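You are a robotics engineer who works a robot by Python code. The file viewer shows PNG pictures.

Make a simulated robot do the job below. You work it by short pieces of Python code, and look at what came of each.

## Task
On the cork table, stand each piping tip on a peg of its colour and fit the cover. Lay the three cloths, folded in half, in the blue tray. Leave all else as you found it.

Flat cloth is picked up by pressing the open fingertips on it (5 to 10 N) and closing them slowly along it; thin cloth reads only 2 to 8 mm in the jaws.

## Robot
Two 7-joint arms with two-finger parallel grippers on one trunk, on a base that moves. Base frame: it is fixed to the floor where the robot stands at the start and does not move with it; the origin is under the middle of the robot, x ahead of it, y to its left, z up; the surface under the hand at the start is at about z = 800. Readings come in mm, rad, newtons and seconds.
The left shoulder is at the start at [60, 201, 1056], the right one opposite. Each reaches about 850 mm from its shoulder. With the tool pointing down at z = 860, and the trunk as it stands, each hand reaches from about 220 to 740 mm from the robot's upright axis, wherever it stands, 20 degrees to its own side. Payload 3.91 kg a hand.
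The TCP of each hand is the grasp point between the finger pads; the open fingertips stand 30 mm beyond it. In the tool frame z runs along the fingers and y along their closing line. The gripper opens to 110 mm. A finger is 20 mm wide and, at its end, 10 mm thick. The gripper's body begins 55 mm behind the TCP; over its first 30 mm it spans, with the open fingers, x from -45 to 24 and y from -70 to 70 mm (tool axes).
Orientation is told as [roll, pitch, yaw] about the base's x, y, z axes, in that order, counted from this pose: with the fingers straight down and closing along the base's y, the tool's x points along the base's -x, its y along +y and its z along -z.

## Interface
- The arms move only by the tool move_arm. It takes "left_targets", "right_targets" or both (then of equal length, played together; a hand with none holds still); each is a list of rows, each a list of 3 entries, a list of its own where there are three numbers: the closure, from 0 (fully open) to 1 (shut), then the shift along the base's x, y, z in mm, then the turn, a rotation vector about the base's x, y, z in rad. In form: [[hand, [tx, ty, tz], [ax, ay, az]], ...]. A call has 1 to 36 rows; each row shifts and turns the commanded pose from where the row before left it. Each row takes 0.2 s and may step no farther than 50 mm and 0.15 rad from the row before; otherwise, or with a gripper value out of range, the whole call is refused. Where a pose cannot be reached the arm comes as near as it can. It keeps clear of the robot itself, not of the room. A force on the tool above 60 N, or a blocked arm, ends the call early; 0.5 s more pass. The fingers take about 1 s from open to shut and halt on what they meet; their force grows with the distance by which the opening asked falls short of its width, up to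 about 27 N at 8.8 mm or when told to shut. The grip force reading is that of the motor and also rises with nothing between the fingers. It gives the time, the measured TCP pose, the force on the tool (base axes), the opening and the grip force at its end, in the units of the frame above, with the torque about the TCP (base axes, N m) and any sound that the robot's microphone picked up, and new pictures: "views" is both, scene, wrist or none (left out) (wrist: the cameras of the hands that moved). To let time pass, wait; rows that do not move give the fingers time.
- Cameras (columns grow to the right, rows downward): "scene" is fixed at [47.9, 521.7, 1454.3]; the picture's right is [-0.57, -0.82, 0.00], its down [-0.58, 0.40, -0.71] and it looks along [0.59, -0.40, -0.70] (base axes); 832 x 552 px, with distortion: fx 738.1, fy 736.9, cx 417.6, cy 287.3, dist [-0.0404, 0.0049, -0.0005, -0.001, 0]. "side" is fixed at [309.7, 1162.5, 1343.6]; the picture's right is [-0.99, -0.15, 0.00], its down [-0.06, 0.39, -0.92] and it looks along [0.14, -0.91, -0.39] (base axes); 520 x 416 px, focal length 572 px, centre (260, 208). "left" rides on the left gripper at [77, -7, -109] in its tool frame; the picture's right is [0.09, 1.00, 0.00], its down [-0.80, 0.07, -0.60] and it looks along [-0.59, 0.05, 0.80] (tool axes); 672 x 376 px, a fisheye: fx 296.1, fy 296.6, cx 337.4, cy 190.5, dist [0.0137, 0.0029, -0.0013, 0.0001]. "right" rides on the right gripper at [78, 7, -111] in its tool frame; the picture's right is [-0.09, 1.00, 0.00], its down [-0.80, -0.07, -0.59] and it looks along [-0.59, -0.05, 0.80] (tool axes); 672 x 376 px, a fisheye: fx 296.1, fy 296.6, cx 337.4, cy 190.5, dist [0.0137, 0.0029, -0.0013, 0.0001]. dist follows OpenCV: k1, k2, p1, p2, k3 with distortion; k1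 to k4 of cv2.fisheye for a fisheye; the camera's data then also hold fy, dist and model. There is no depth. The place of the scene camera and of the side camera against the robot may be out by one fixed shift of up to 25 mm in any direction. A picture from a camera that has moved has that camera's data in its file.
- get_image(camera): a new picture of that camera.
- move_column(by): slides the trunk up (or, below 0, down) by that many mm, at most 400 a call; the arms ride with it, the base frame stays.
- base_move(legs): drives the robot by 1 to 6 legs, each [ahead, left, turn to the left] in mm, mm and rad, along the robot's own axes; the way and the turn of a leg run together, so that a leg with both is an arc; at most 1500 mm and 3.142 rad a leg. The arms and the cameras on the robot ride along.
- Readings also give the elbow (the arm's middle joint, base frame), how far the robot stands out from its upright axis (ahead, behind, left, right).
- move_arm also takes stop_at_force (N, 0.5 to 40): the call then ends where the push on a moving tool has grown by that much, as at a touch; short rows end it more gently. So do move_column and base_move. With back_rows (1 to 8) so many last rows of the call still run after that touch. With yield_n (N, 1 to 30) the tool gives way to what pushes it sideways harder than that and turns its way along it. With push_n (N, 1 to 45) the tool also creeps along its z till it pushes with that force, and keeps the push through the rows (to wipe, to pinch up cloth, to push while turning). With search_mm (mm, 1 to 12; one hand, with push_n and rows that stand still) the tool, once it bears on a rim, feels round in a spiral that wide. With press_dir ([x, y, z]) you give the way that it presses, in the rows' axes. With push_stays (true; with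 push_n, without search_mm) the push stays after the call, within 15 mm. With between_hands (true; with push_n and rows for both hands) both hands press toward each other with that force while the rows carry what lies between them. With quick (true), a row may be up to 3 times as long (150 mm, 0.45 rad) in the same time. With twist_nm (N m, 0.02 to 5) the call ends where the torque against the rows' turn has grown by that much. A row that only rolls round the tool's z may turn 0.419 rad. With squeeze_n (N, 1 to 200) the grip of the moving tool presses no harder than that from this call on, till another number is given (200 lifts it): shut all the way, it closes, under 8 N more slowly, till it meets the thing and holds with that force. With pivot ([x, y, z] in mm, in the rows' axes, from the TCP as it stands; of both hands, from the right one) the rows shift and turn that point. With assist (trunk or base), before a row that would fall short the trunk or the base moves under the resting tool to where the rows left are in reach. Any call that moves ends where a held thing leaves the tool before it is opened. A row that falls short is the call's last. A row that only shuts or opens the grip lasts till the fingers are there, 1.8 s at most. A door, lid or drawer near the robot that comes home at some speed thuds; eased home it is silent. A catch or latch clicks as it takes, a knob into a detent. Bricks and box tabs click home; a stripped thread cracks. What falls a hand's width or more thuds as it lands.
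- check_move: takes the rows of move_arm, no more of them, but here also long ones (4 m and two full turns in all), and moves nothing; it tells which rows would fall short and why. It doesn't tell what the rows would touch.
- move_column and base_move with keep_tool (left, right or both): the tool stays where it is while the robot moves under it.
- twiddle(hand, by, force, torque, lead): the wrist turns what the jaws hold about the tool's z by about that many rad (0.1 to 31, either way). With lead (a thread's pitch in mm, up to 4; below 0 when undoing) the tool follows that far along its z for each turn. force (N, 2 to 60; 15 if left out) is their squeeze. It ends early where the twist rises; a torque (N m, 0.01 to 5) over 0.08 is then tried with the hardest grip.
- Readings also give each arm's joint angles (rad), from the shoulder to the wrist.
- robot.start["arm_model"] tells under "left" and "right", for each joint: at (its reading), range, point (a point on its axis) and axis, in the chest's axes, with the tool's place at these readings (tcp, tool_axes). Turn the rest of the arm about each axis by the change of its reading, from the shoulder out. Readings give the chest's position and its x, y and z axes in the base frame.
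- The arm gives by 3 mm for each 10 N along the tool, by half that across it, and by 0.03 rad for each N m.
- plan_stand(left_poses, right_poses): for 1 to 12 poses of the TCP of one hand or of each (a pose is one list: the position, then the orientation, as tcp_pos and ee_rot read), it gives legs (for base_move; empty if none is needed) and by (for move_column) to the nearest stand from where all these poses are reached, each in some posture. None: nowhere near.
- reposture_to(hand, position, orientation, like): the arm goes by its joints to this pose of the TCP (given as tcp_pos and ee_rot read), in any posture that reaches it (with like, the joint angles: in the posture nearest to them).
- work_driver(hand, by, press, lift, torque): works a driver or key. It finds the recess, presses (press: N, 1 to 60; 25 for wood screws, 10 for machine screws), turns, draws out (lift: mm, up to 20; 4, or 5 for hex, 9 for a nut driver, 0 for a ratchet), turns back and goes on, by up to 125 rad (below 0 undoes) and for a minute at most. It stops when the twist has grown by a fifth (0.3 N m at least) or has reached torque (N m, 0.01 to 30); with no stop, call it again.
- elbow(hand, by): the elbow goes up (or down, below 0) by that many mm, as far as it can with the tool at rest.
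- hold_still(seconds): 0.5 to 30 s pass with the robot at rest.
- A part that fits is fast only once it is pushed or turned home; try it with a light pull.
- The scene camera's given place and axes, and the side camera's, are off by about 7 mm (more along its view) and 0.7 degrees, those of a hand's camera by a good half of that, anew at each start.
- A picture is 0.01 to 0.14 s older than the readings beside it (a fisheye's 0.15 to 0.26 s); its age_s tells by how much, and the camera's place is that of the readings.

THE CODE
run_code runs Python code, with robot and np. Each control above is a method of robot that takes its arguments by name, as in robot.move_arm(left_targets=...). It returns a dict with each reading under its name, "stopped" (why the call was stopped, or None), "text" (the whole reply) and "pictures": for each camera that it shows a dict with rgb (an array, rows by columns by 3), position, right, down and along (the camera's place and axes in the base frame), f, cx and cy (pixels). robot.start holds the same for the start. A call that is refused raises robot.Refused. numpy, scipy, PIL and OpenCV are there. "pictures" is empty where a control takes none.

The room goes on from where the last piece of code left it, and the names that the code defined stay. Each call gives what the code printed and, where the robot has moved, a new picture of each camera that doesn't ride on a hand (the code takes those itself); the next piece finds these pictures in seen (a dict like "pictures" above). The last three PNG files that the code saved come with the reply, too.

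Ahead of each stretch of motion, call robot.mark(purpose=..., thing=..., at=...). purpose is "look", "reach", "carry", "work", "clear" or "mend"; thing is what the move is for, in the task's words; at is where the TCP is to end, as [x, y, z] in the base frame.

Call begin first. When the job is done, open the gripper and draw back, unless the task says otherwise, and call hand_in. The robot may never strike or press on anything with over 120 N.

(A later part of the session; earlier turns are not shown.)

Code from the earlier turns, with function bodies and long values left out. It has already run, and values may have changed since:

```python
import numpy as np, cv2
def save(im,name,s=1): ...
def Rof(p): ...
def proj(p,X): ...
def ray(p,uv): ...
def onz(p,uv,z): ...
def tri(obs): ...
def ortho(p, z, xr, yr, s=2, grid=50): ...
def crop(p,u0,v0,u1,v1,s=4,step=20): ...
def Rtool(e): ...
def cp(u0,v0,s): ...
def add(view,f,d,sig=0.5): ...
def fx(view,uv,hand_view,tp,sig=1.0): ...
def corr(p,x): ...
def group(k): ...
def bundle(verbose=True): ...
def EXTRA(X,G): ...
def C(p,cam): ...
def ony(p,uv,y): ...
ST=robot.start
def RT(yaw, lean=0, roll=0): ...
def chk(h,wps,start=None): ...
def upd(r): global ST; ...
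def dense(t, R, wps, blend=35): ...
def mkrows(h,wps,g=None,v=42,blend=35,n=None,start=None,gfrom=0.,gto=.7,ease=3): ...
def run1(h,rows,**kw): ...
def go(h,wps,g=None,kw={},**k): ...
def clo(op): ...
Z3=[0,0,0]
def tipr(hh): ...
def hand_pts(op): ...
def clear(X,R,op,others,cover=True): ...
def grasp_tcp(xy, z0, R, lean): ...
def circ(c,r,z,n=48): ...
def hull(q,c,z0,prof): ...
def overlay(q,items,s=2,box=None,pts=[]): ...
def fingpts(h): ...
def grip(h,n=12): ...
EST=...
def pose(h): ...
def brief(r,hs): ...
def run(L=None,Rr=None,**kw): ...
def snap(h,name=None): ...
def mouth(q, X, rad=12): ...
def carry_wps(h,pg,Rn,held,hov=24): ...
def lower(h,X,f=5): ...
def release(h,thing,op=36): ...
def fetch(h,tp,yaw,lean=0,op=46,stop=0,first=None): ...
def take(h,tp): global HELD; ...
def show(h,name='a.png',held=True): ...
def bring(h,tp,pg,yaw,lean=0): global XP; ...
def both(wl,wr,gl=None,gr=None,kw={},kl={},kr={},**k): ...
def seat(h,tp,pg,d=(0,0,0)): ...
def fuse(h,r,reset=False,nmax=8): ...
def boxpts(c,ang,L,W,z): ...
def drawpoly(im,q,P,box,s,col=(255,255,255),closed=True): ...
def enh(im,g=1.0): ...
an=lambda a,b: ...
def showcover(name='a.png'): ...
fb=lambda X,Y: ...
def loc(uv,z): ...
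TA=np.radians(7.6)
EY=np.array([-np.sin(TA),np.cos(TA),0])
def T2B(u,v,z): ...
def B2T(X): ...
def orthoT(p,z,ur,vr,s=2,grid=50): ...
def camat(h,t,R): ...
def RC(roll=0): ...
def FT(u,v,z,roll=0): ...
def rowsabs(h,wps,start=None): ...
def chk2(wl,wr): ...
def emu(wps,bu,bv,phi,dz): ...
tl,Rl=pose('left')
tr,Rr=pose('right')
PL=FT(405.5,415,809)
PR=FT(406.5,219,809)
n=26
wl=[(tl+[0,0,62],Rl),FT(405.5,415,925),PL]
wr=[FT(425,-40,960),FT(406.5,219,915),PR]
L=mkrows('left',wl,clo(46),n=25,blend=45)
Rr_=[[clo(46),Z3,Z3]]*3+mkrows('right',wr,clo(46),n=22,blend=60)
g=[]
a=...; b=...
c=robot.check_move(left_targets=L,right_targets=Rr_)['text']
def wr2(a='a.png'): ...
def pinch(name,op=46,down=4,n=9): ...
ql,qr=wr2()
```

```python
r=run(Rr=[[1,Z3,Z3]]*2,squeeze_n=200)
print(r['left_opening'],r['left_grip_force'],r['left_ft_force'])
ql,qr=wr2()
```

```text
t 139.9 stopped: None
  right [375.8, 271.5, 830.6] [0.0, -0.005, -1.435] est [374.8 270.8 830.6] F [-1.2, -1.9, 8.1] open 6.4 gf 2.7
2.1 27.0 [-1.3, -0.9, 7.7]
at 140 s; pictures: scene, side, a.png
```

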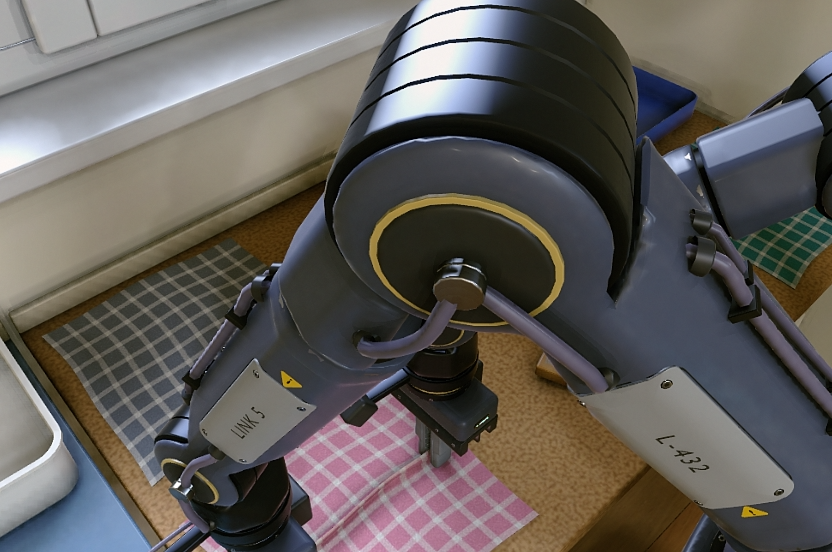

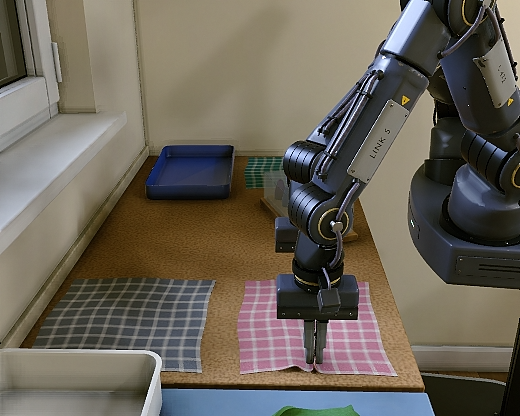

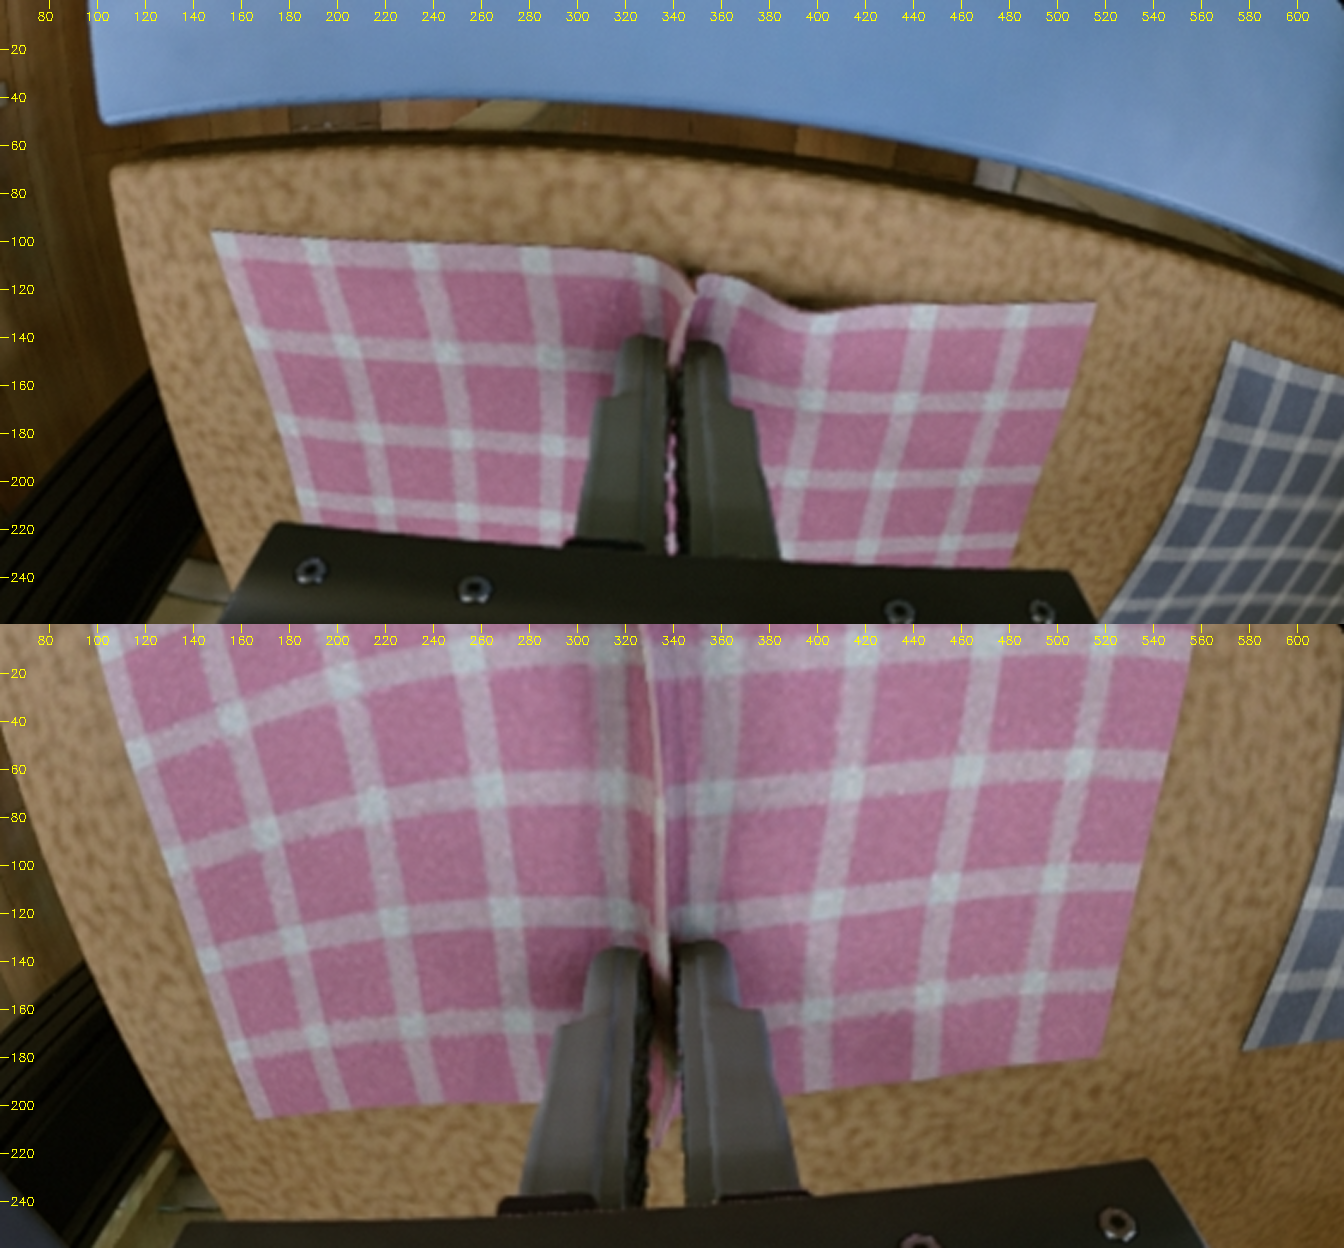

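```python
r=run(Rr=[[1,Z3,Z3]],squeeze_n=25)
print(r['text'])
```

```text
t 140.2 stopped: None
  right [375.8, 271.5, 830.6] [0.0, -0.005, -1.435] est [374.9 270.9 830.6] F [-1.7, -1.5, 9.0] open 6.4 gf 3.0
time: 140.2
left_tcp_pos: [347.0, 465.7, 831.4]
left_ee_rot: [-0.001, 0.002, -1.433]
left_ft_force: [-1.6, -0.5, 8.0]
left_mean force: [-1.51, -1.51, 7.48]
left_ft_torque: [0.03, 0.01, 0.04]
left_opening: 2.1
left_grip_force: 27.7
left_joint angles: [0.527, 0.518, -0.257, 1.857, -0.255, 0.553, -1.965]
left_elbow: [204.4, 380.9, 1304.6]
right_tcp_pos: [375.8, 271.5, 830.6]
right_ee_rot: [0.0, -0.005, -1.435]
right_ft_force: [-1.7, -1.5, 9.0]
right_mean force: [-1.46, -1.52, 8.17]
right_ft_torque: [-0.15, -0.01, 0.01]
right_opening: 6.4
right_grip_force: 3.0
right_joint angles: [-1.126, 1.436, -0.37, 1.021, 0.215, 1.018, 2.307]
right_elbow: [205.8, 66.3, 1202.2]
right joints allow a turn about the tool's z of: [0.873, -5.934]
trunk travel left (down, up): [-500.0, 90.0]
robot x, y, heading: [2.0, 2.2, -0.003]
stands out: [434.0, 287.0, 569.0, 293.0]
chest position: [1.4, 0.5, 1056.0]
chest axes: [[1.0, 0.0, -0.0007], [0.0, 1.0, -0.0012], [0.0007, 0.0012, 1.0]]
at 140 s; pictures: scene, side
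```

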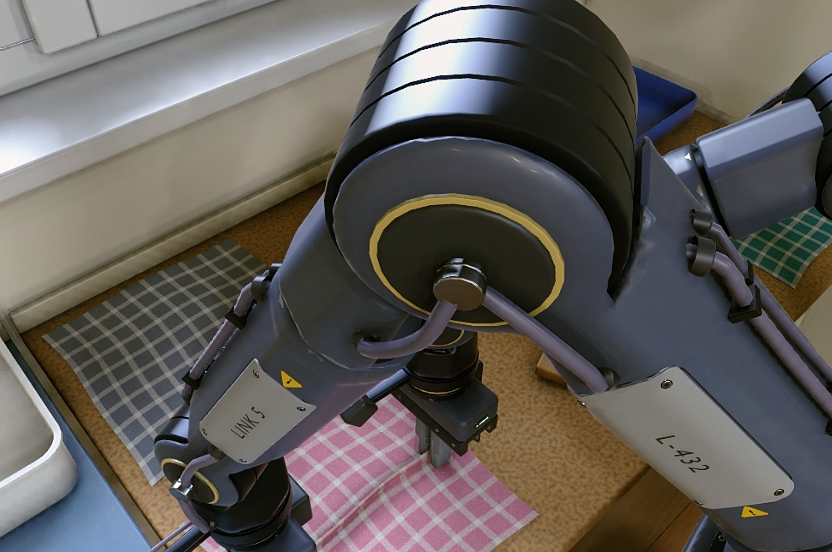

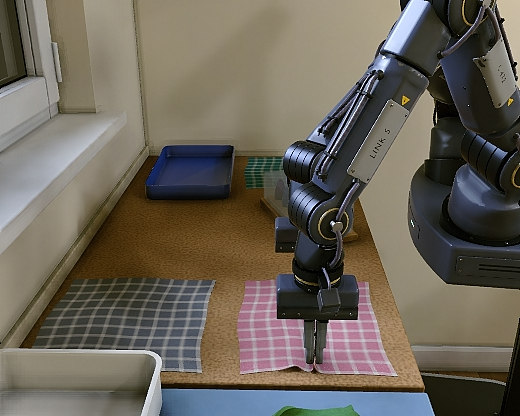

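```python
robot.mark(purpose='mend',thing='pink cloth',at=pose('right')[0].tolist())
r=run(Rr=[[clo(12),Z3,Z3],[1,Z3,Z3],[1,Z3,Z3]],squeeze_n=200)
ql,qr=wr2()
```

```text
t 146.8 stopped: None
  right [375.9, 271.6, 830.7] [0.0, -0.008, -1.435] est [375.  271.  830.6] F [1.5, -1.4, 2.7] open 2.7 gf 4.9
at 147 s; pictures: scene, side, a.png
```

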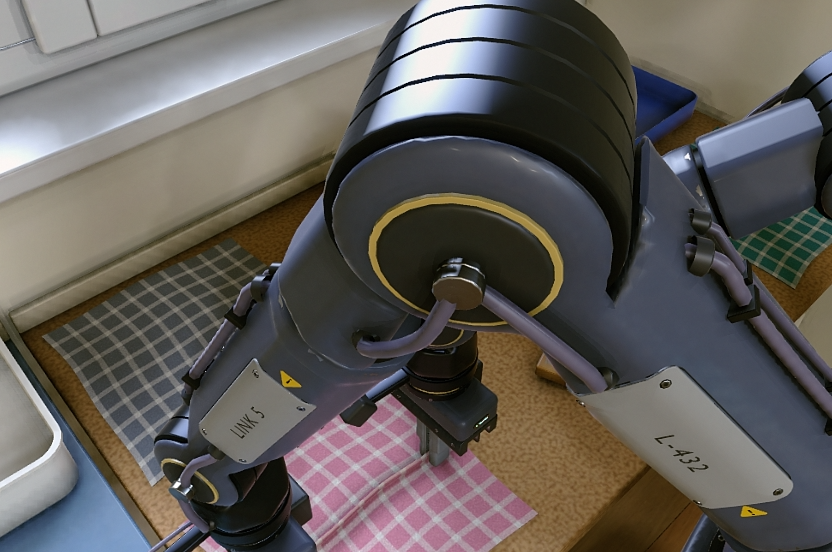

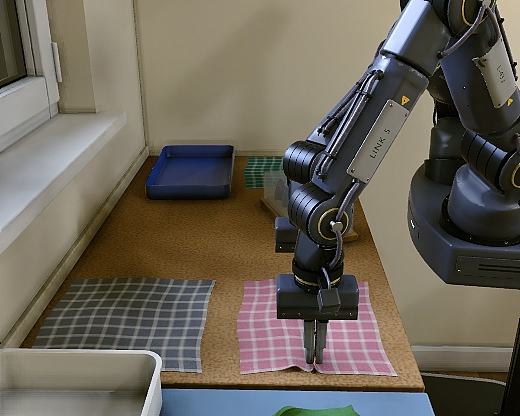

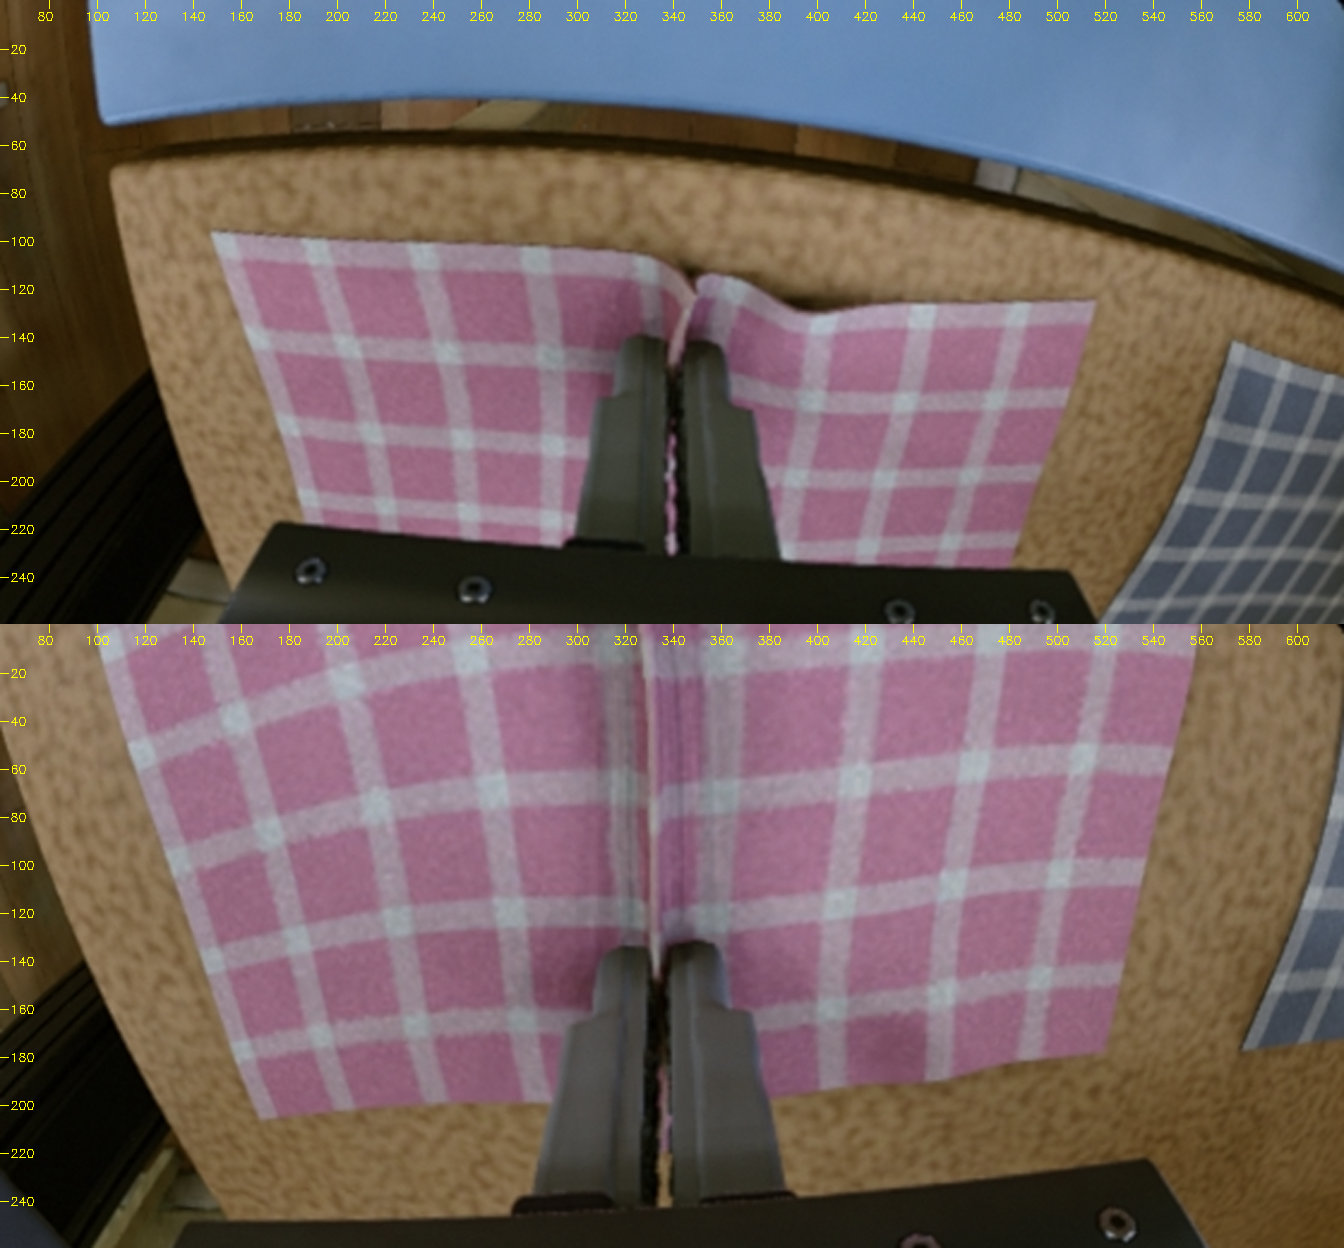

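```python
def resync(r):
    for h in('left','right'): EST[h]=[np.array(r[h+'_tcp_pos']),Rtool(r[h+'_ee_rot']),1]
robot.mark(purpose='work',thing='pink cloth',at=(pose('left')[0]+[0,0,60]).tolist())
r=upd(robot.move_column(by=60));resync(r);brief(r,['left','right']);print(r['chest position'])
ql,qr=wr2()
```

```text
t 148.1 stopped: None
  left [347.4, 467.2, 887.9] [0.001, -0.002, -1.434] est [347.4 467.2 887.9] F [-0.3, 0.2, 0.9] open 2.1 gf 27.4
  right [377.4, 271.4, 891.0] [-0.001, -0.006, -1.435] est [377.4 271.4 891. ] F [-0.1, 0.1, -0.4] open 2.9 gf 4.7
[1.7, 2.5, 1117.0]
at 148 s; pictures: scene, side, a.png
```

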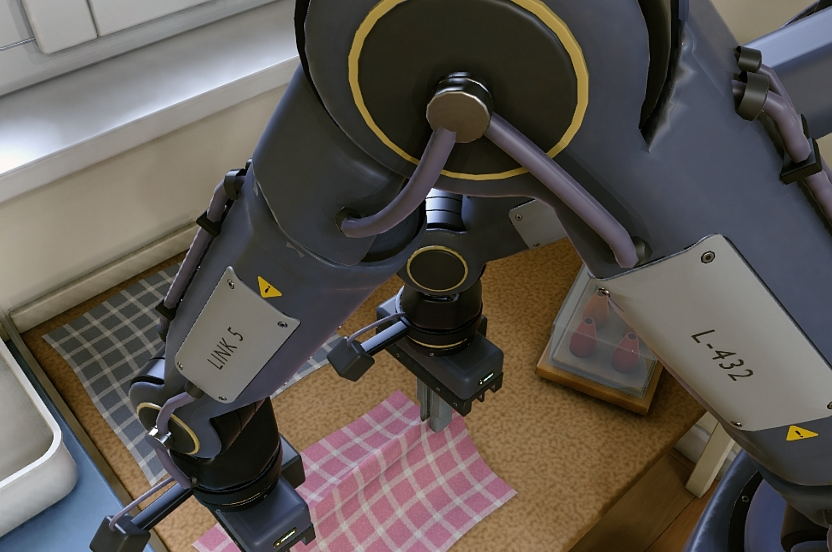

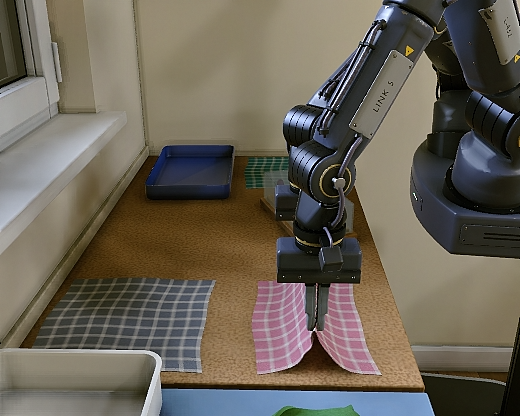

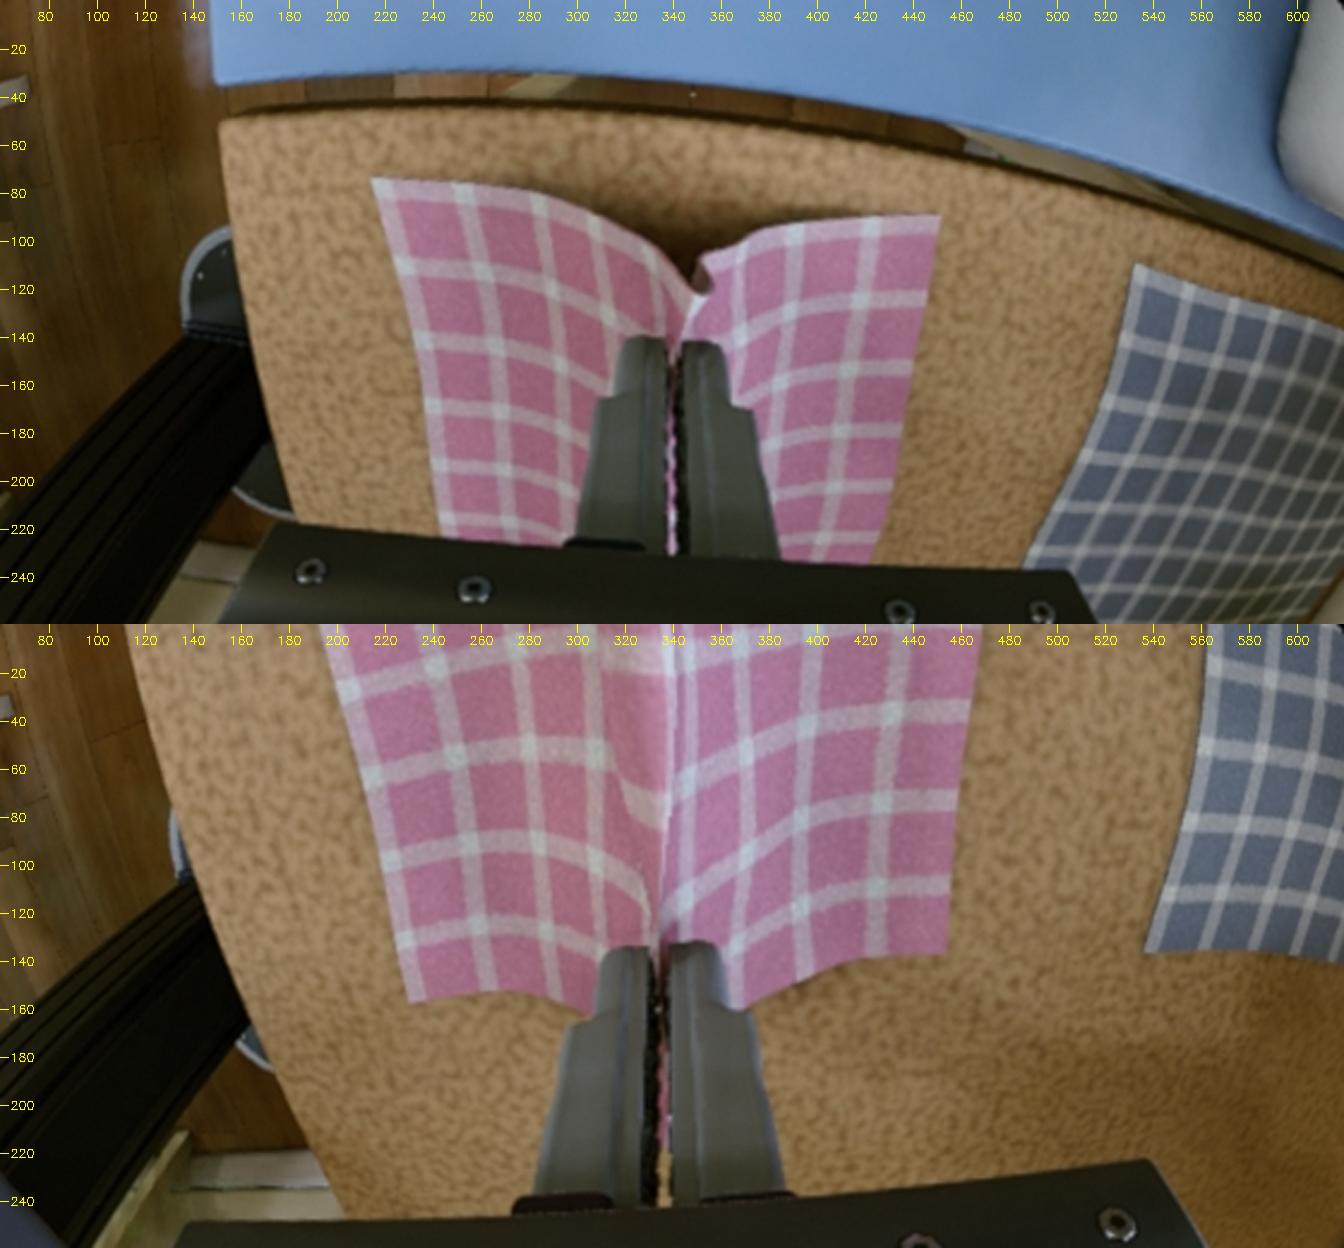

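```python
def span(): 
    d=pose('left')[0]-pose('right')[0];return float(d@EY)
def pair(pts,S=None,g=None,v=34,blend=50,kw={},test=True,**k):
    # pts: (u, v of the middle, z, roll) of the fingertips
    S=S or span()/2
    wl=[FT(p[0],p[1]+S,p[2],p[3]) for p in pts];wr=[FT(p[0],p[1]-S,p[2],p[3]) for p in pts]
    n=max(len(mkrows('left',wl,g,v=v,blend=blend,**k)),len(mkrows('right',wr,g,v=v,blend=blend,**k)))
    L=mkrows('left',wl,g,n=n,blend=blend,**k);R_=mkrows('right',wr,g,n=n,blend=blend,**k)
    if test:
        c=robot.check_move(left_targets=L,right_targets=R_)['text'];assert c=='every row is in reach',c
    return run(L=L,Rr=R_,**kw)
def where():
    for h in('left','right'):
        t,R=pose(h);print(h,'tips at',B2T(t+30*R[:,2])[0].round(1))
print(span())
robot.mark(purpose='carry',thing='pink cloth',at=FT(570,-100,975)[0].tolist())
r=pair([(406.5,317,975,0),(570,230,975,0),(570,-100,975,0)],S=98,blend=60,v=32)
where();ql,qr=wr2()
save(crop(C(robot.get_image(camera='scene')['pictures']['scene'],'scene'),380,60,760,340,3.5),'b.png')
```

```text
198.04769448896553
t 153.8 stopped: None
  left [565.2, 75.6, 1005.3] [0.002, 0.002, -1.444] est [ 565.2   74.5 1005.2] F [-0.1, -0.1, -0.1] open 2.1 gf 27.2
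  right [590.9, -120.0, 1004.8] [0.002, 0.003, -1.434] est [ 591.  -120.4 1004.9] F [-0.5, 0.6, -0.3] open 2.9 gf 4.5
left tips at [570.1  -0.9 975.2]
right tips at [ 569.9 -197.5  974.9]
at 154 s; pictures: scene, side, a.png, b.png
```

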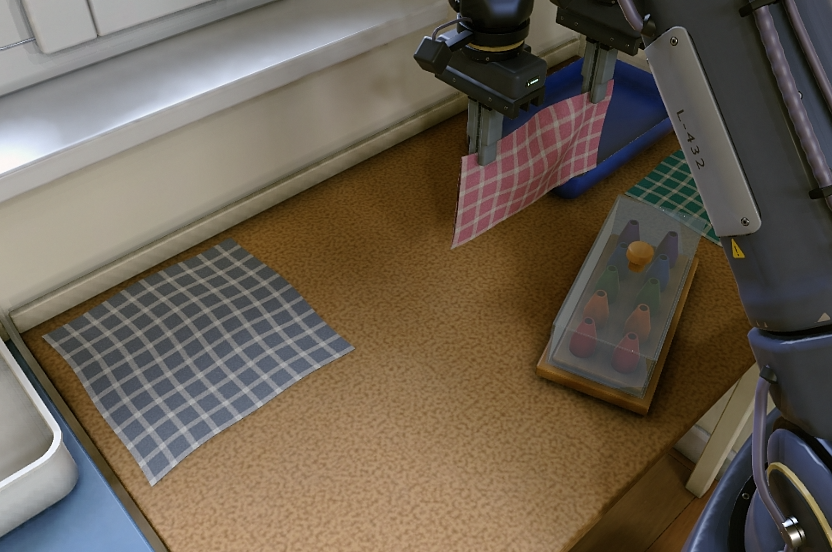

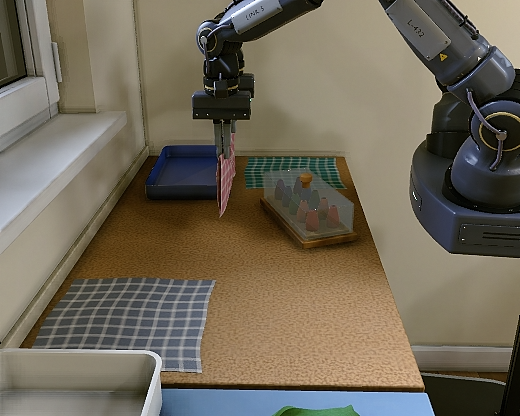

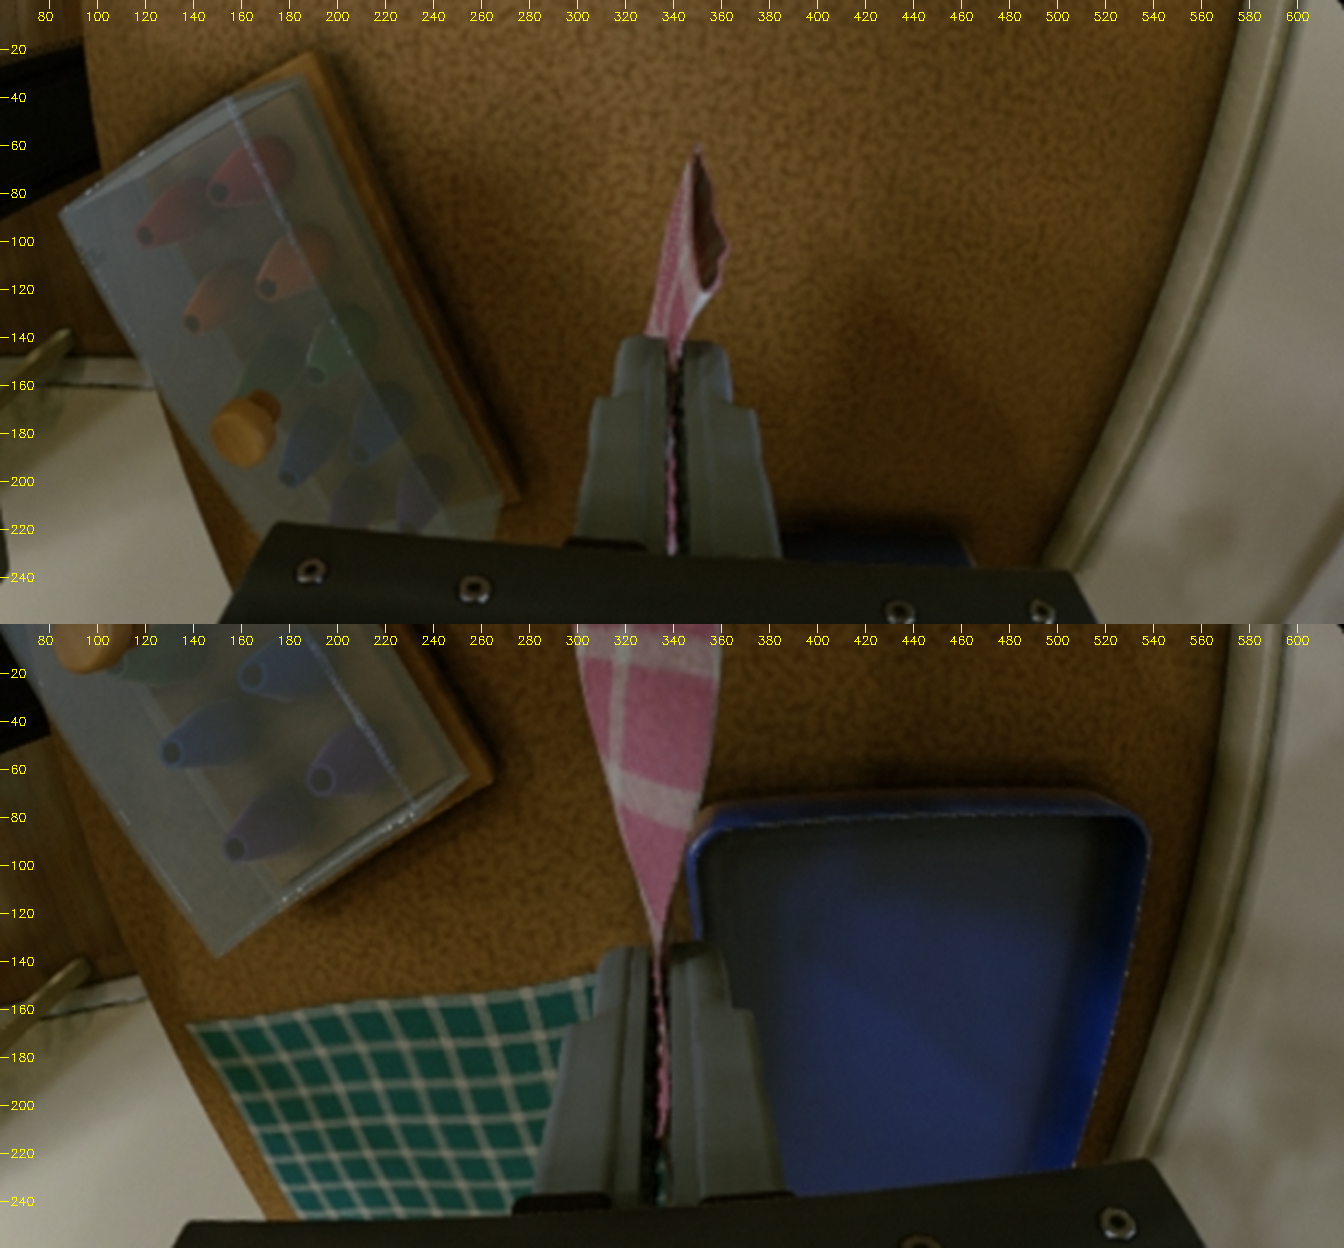

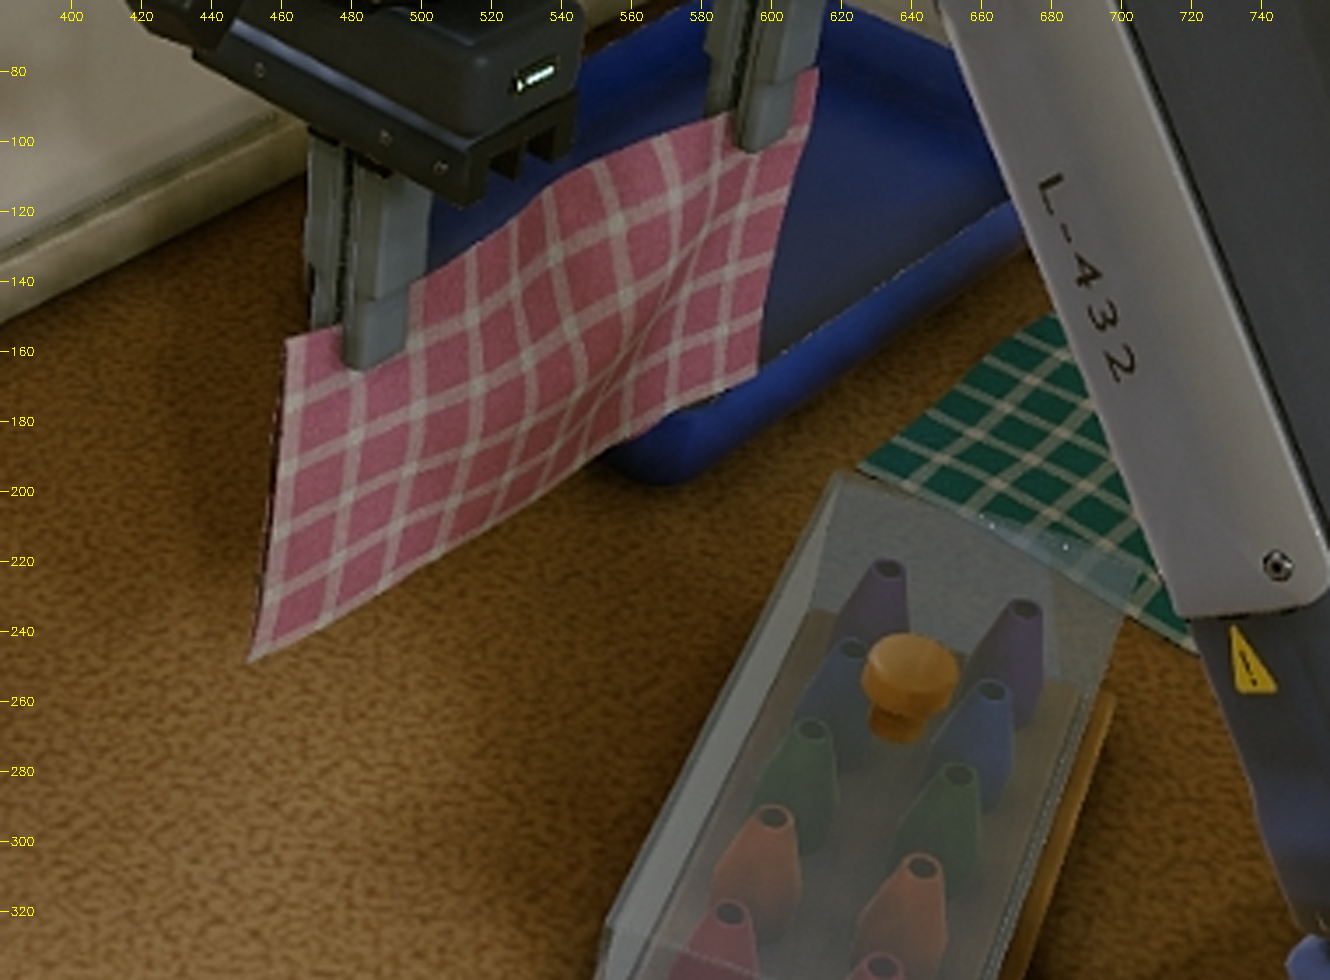

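```python
def drive(bu,bv,phi):
    x,y,a=ST['robot x, y, heading'];tg=T2B(bu,bv,0)[:2];d=tg-[x,y];da=np.radians(phi)+TA-a
    leg=[float(d[0]*np.cos(a)+d[1]*np.sin(a)),float(-d[0]*np.sin(a)+d[1]*np.cos(a)),float(da if abs(da)>.01 else 0)]
    return leg
leg=drive(75,-135,-7.6);print(leg)
robot.mark(purpose='carry',thing='pink cloth',at=(pose('left')[0]+[leg[0],leg[1],0]).tolist())
r=upd(robot.base_move(legs=[leg]));resync(r);brief(r,['left','right']);print(r['robot x, y, heading'],r['stands out'],r['right_elbow'],r['chest position'])
where();ql,qr=wr2()
save(np.hstack([orthoT(ql,838,(520,900),(-420,-50),1.8),orthoT(qr,838,(520,900),(-600,-230),1.8)]),'b.png')
```

```text
[90.57365636144702, -125.82371430946061, 0.0]
t 155.6 stopped: None
  left [656.0, -51.7, 1005.4] [0.001, 0.002, -1.444] est [ 656.   -51.7 1005.4] F [0.0, 0.4, 0.8] open 2.1 gf 27.5
  right [681.9, -243.8, 1004.0] [0.002, 0.003, -1.436] est [ 681.9 -243.8 1004. ] F [0.4, 0.2, -0.7] open 2.9 gf 4.5
[88.7, -128.6, -0.003] [650.0, 287.0, 292.0, 295.0] [396.6, -282.0, 1342.6] [94.5, -126.4, 1115.9]
left tips at [ 643.4 -137.9  975.4]
right tips at [ 643.7 -331.8  974. ]
at 157 s; pictures: scene, side, a.png, b.png
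```

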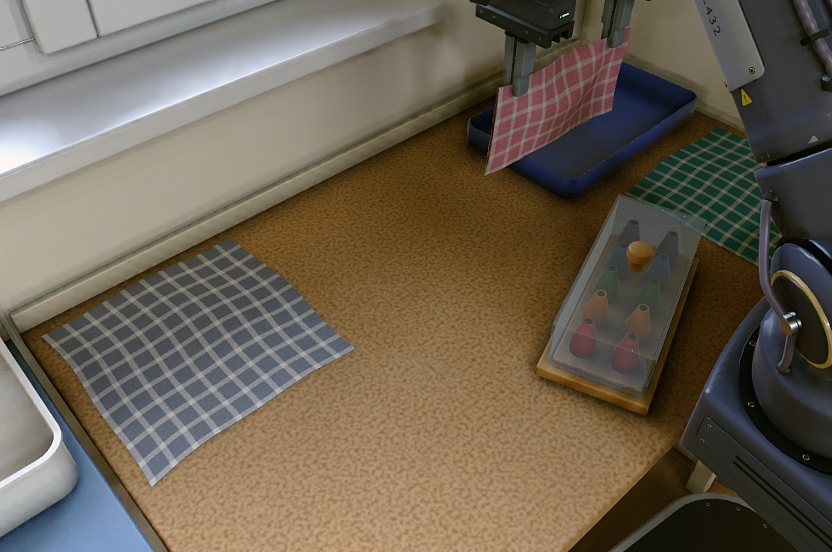

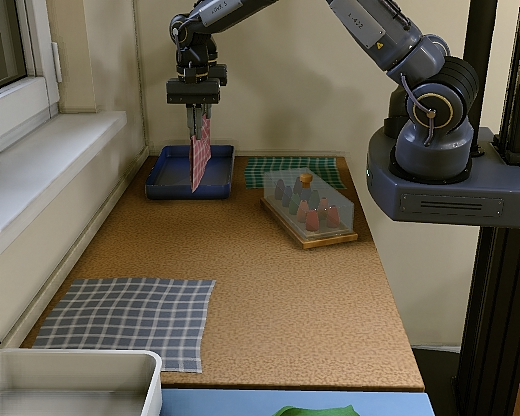

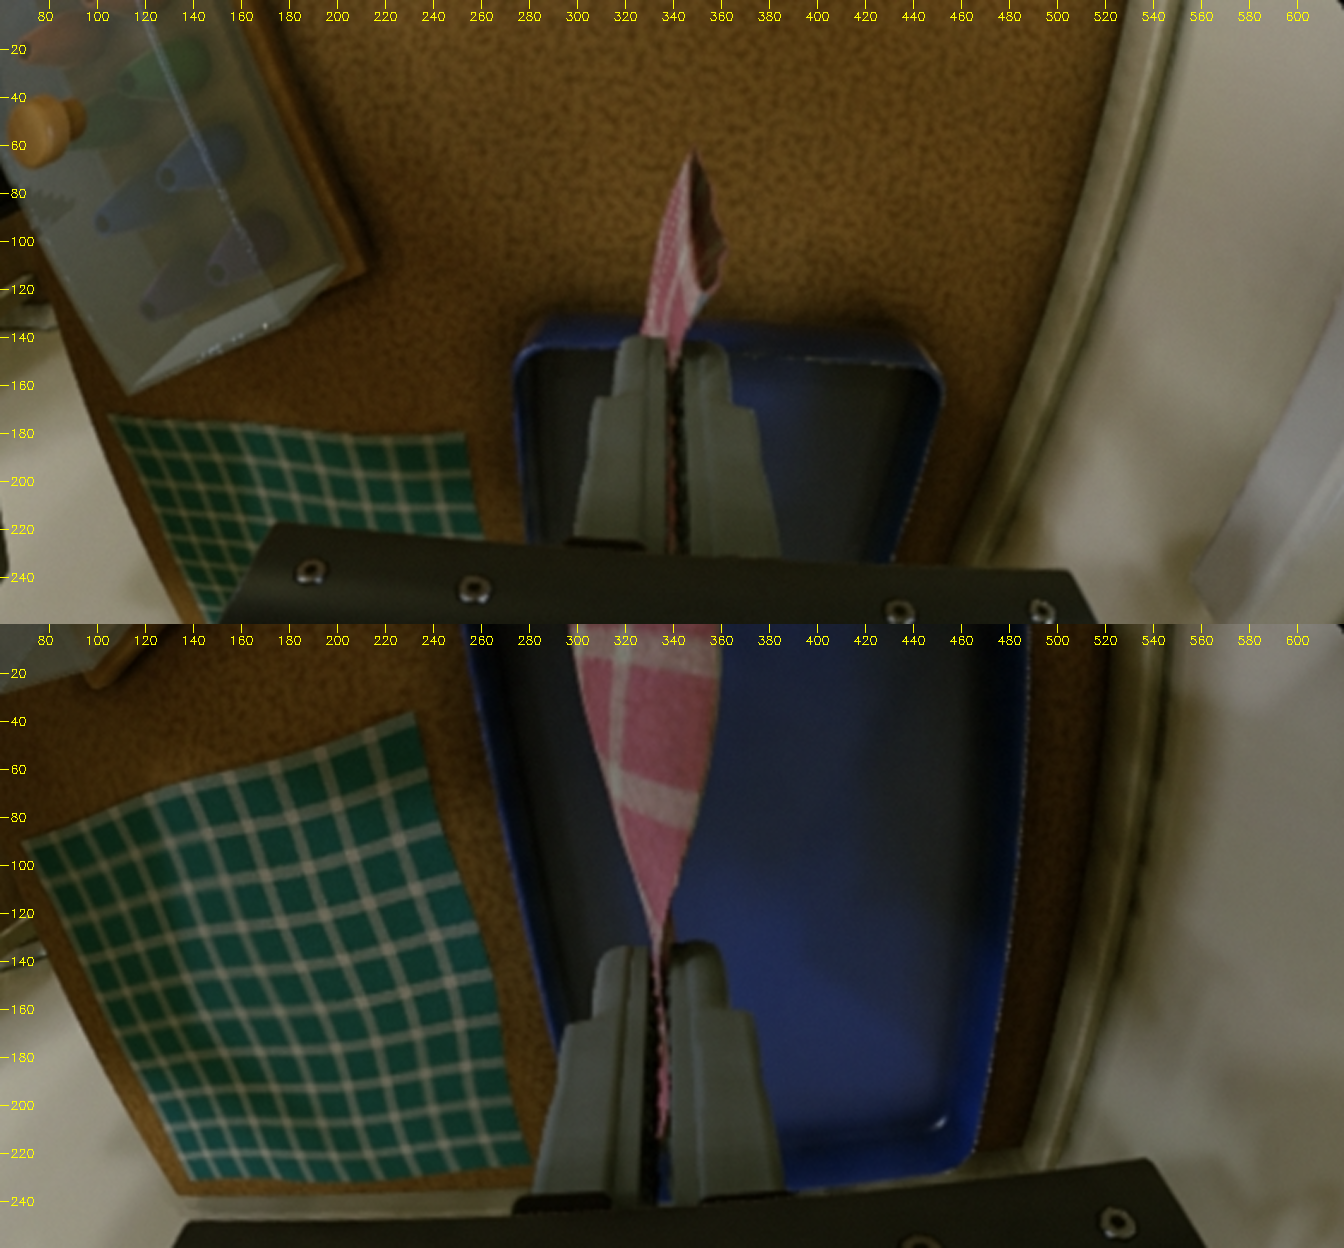

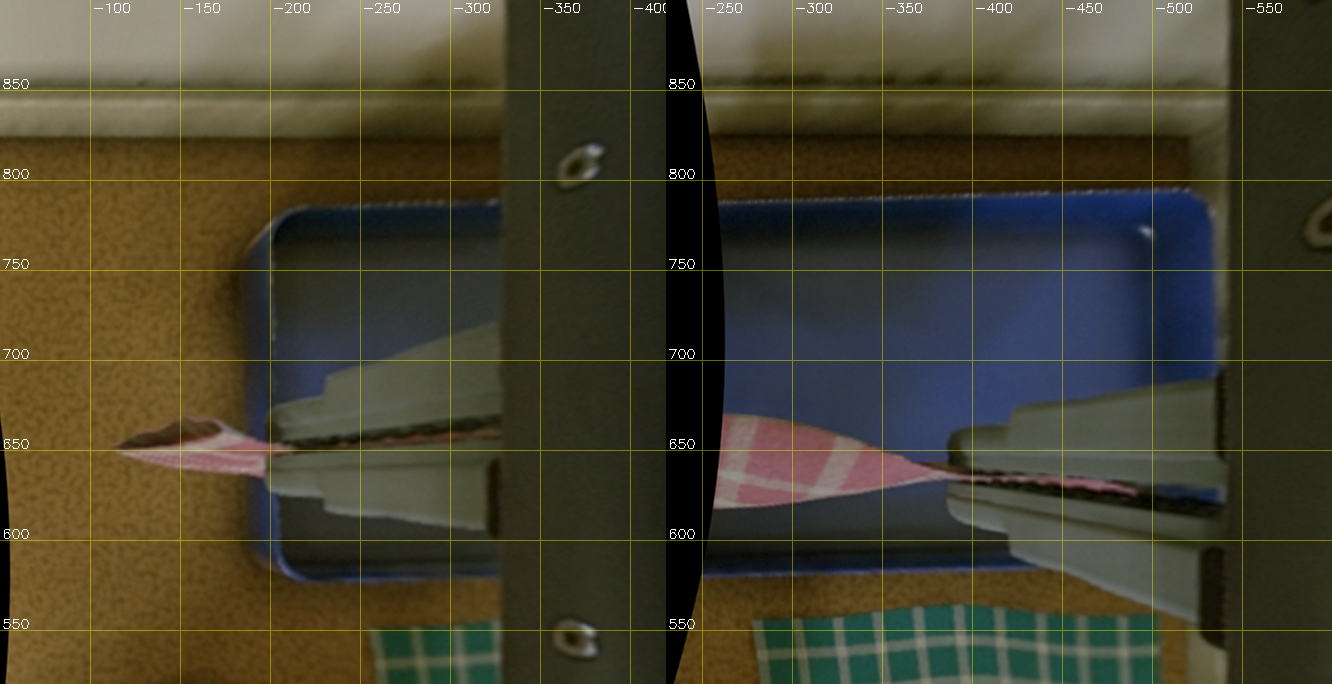

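```python
EST['right'][0]+=-2*EY
robot.mark(purpose='carry',thing='pink cloth',at=FT(648,-370+99,818,35)[0].tolist())
r=pair([(735,-368,972,25),(764,-369,936,33)],S=99,blend=25,v=26)
where();ql,qr=wr2()
def fixed2(name='b.png',sb=(440,20,740,230),db=(120,80,280,220)):
    a=C(robot.get_image(camera='scene')['pictures']['scene'],'scene');b=C(robot.get_image(camera='side')['pictures']['side'],'side')
    A=crop(a,*sb,3.2);B=crop(b,*db,A.shape[0]/(db[3]-db[1]));B=cv2.resize(B,(B.shape[1],A.shape[0]))
    save((255*(np.hstack([A,B])/255.)**.8).astype(np.uint8),name);return a,b
fixed2();print(ST['stands out'],ST['right_elbow'],ST['left_joint angles'],ST['right_joint angles'])
```

```text
t 159.5 stopped: None
  left [773.7, -168.3, 961.3] [0.572, 0.003, -1.44] est [ 775.3 -168.5  961.2] F [-0.5, -1.1, -0.7] open 2.1 gf 26.5
  right [802.3, -364.1, 962.6] [0.578, 0.001, -1.439] est [ 802.6 -364.6  961.9] F [0.4, 0.1, -0.6] open 2.9 gf 4.5
left tips at [ 762.4 -269.6  936. ]
right tips at [ 763.7 -467.5  936.7]
[738.0, 287.0, 297.0, 302.0] [427.8, -364.5, 1306.6] [-0.6, 1.246, -0.323, 0.984, -0.529, 0.668, -0.623] [-0.106, 0.963, -0.346, 1.183, 0.161, 0.429, 1.201]
at 161 s; pictures: scene, side, a.png, b.png
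```

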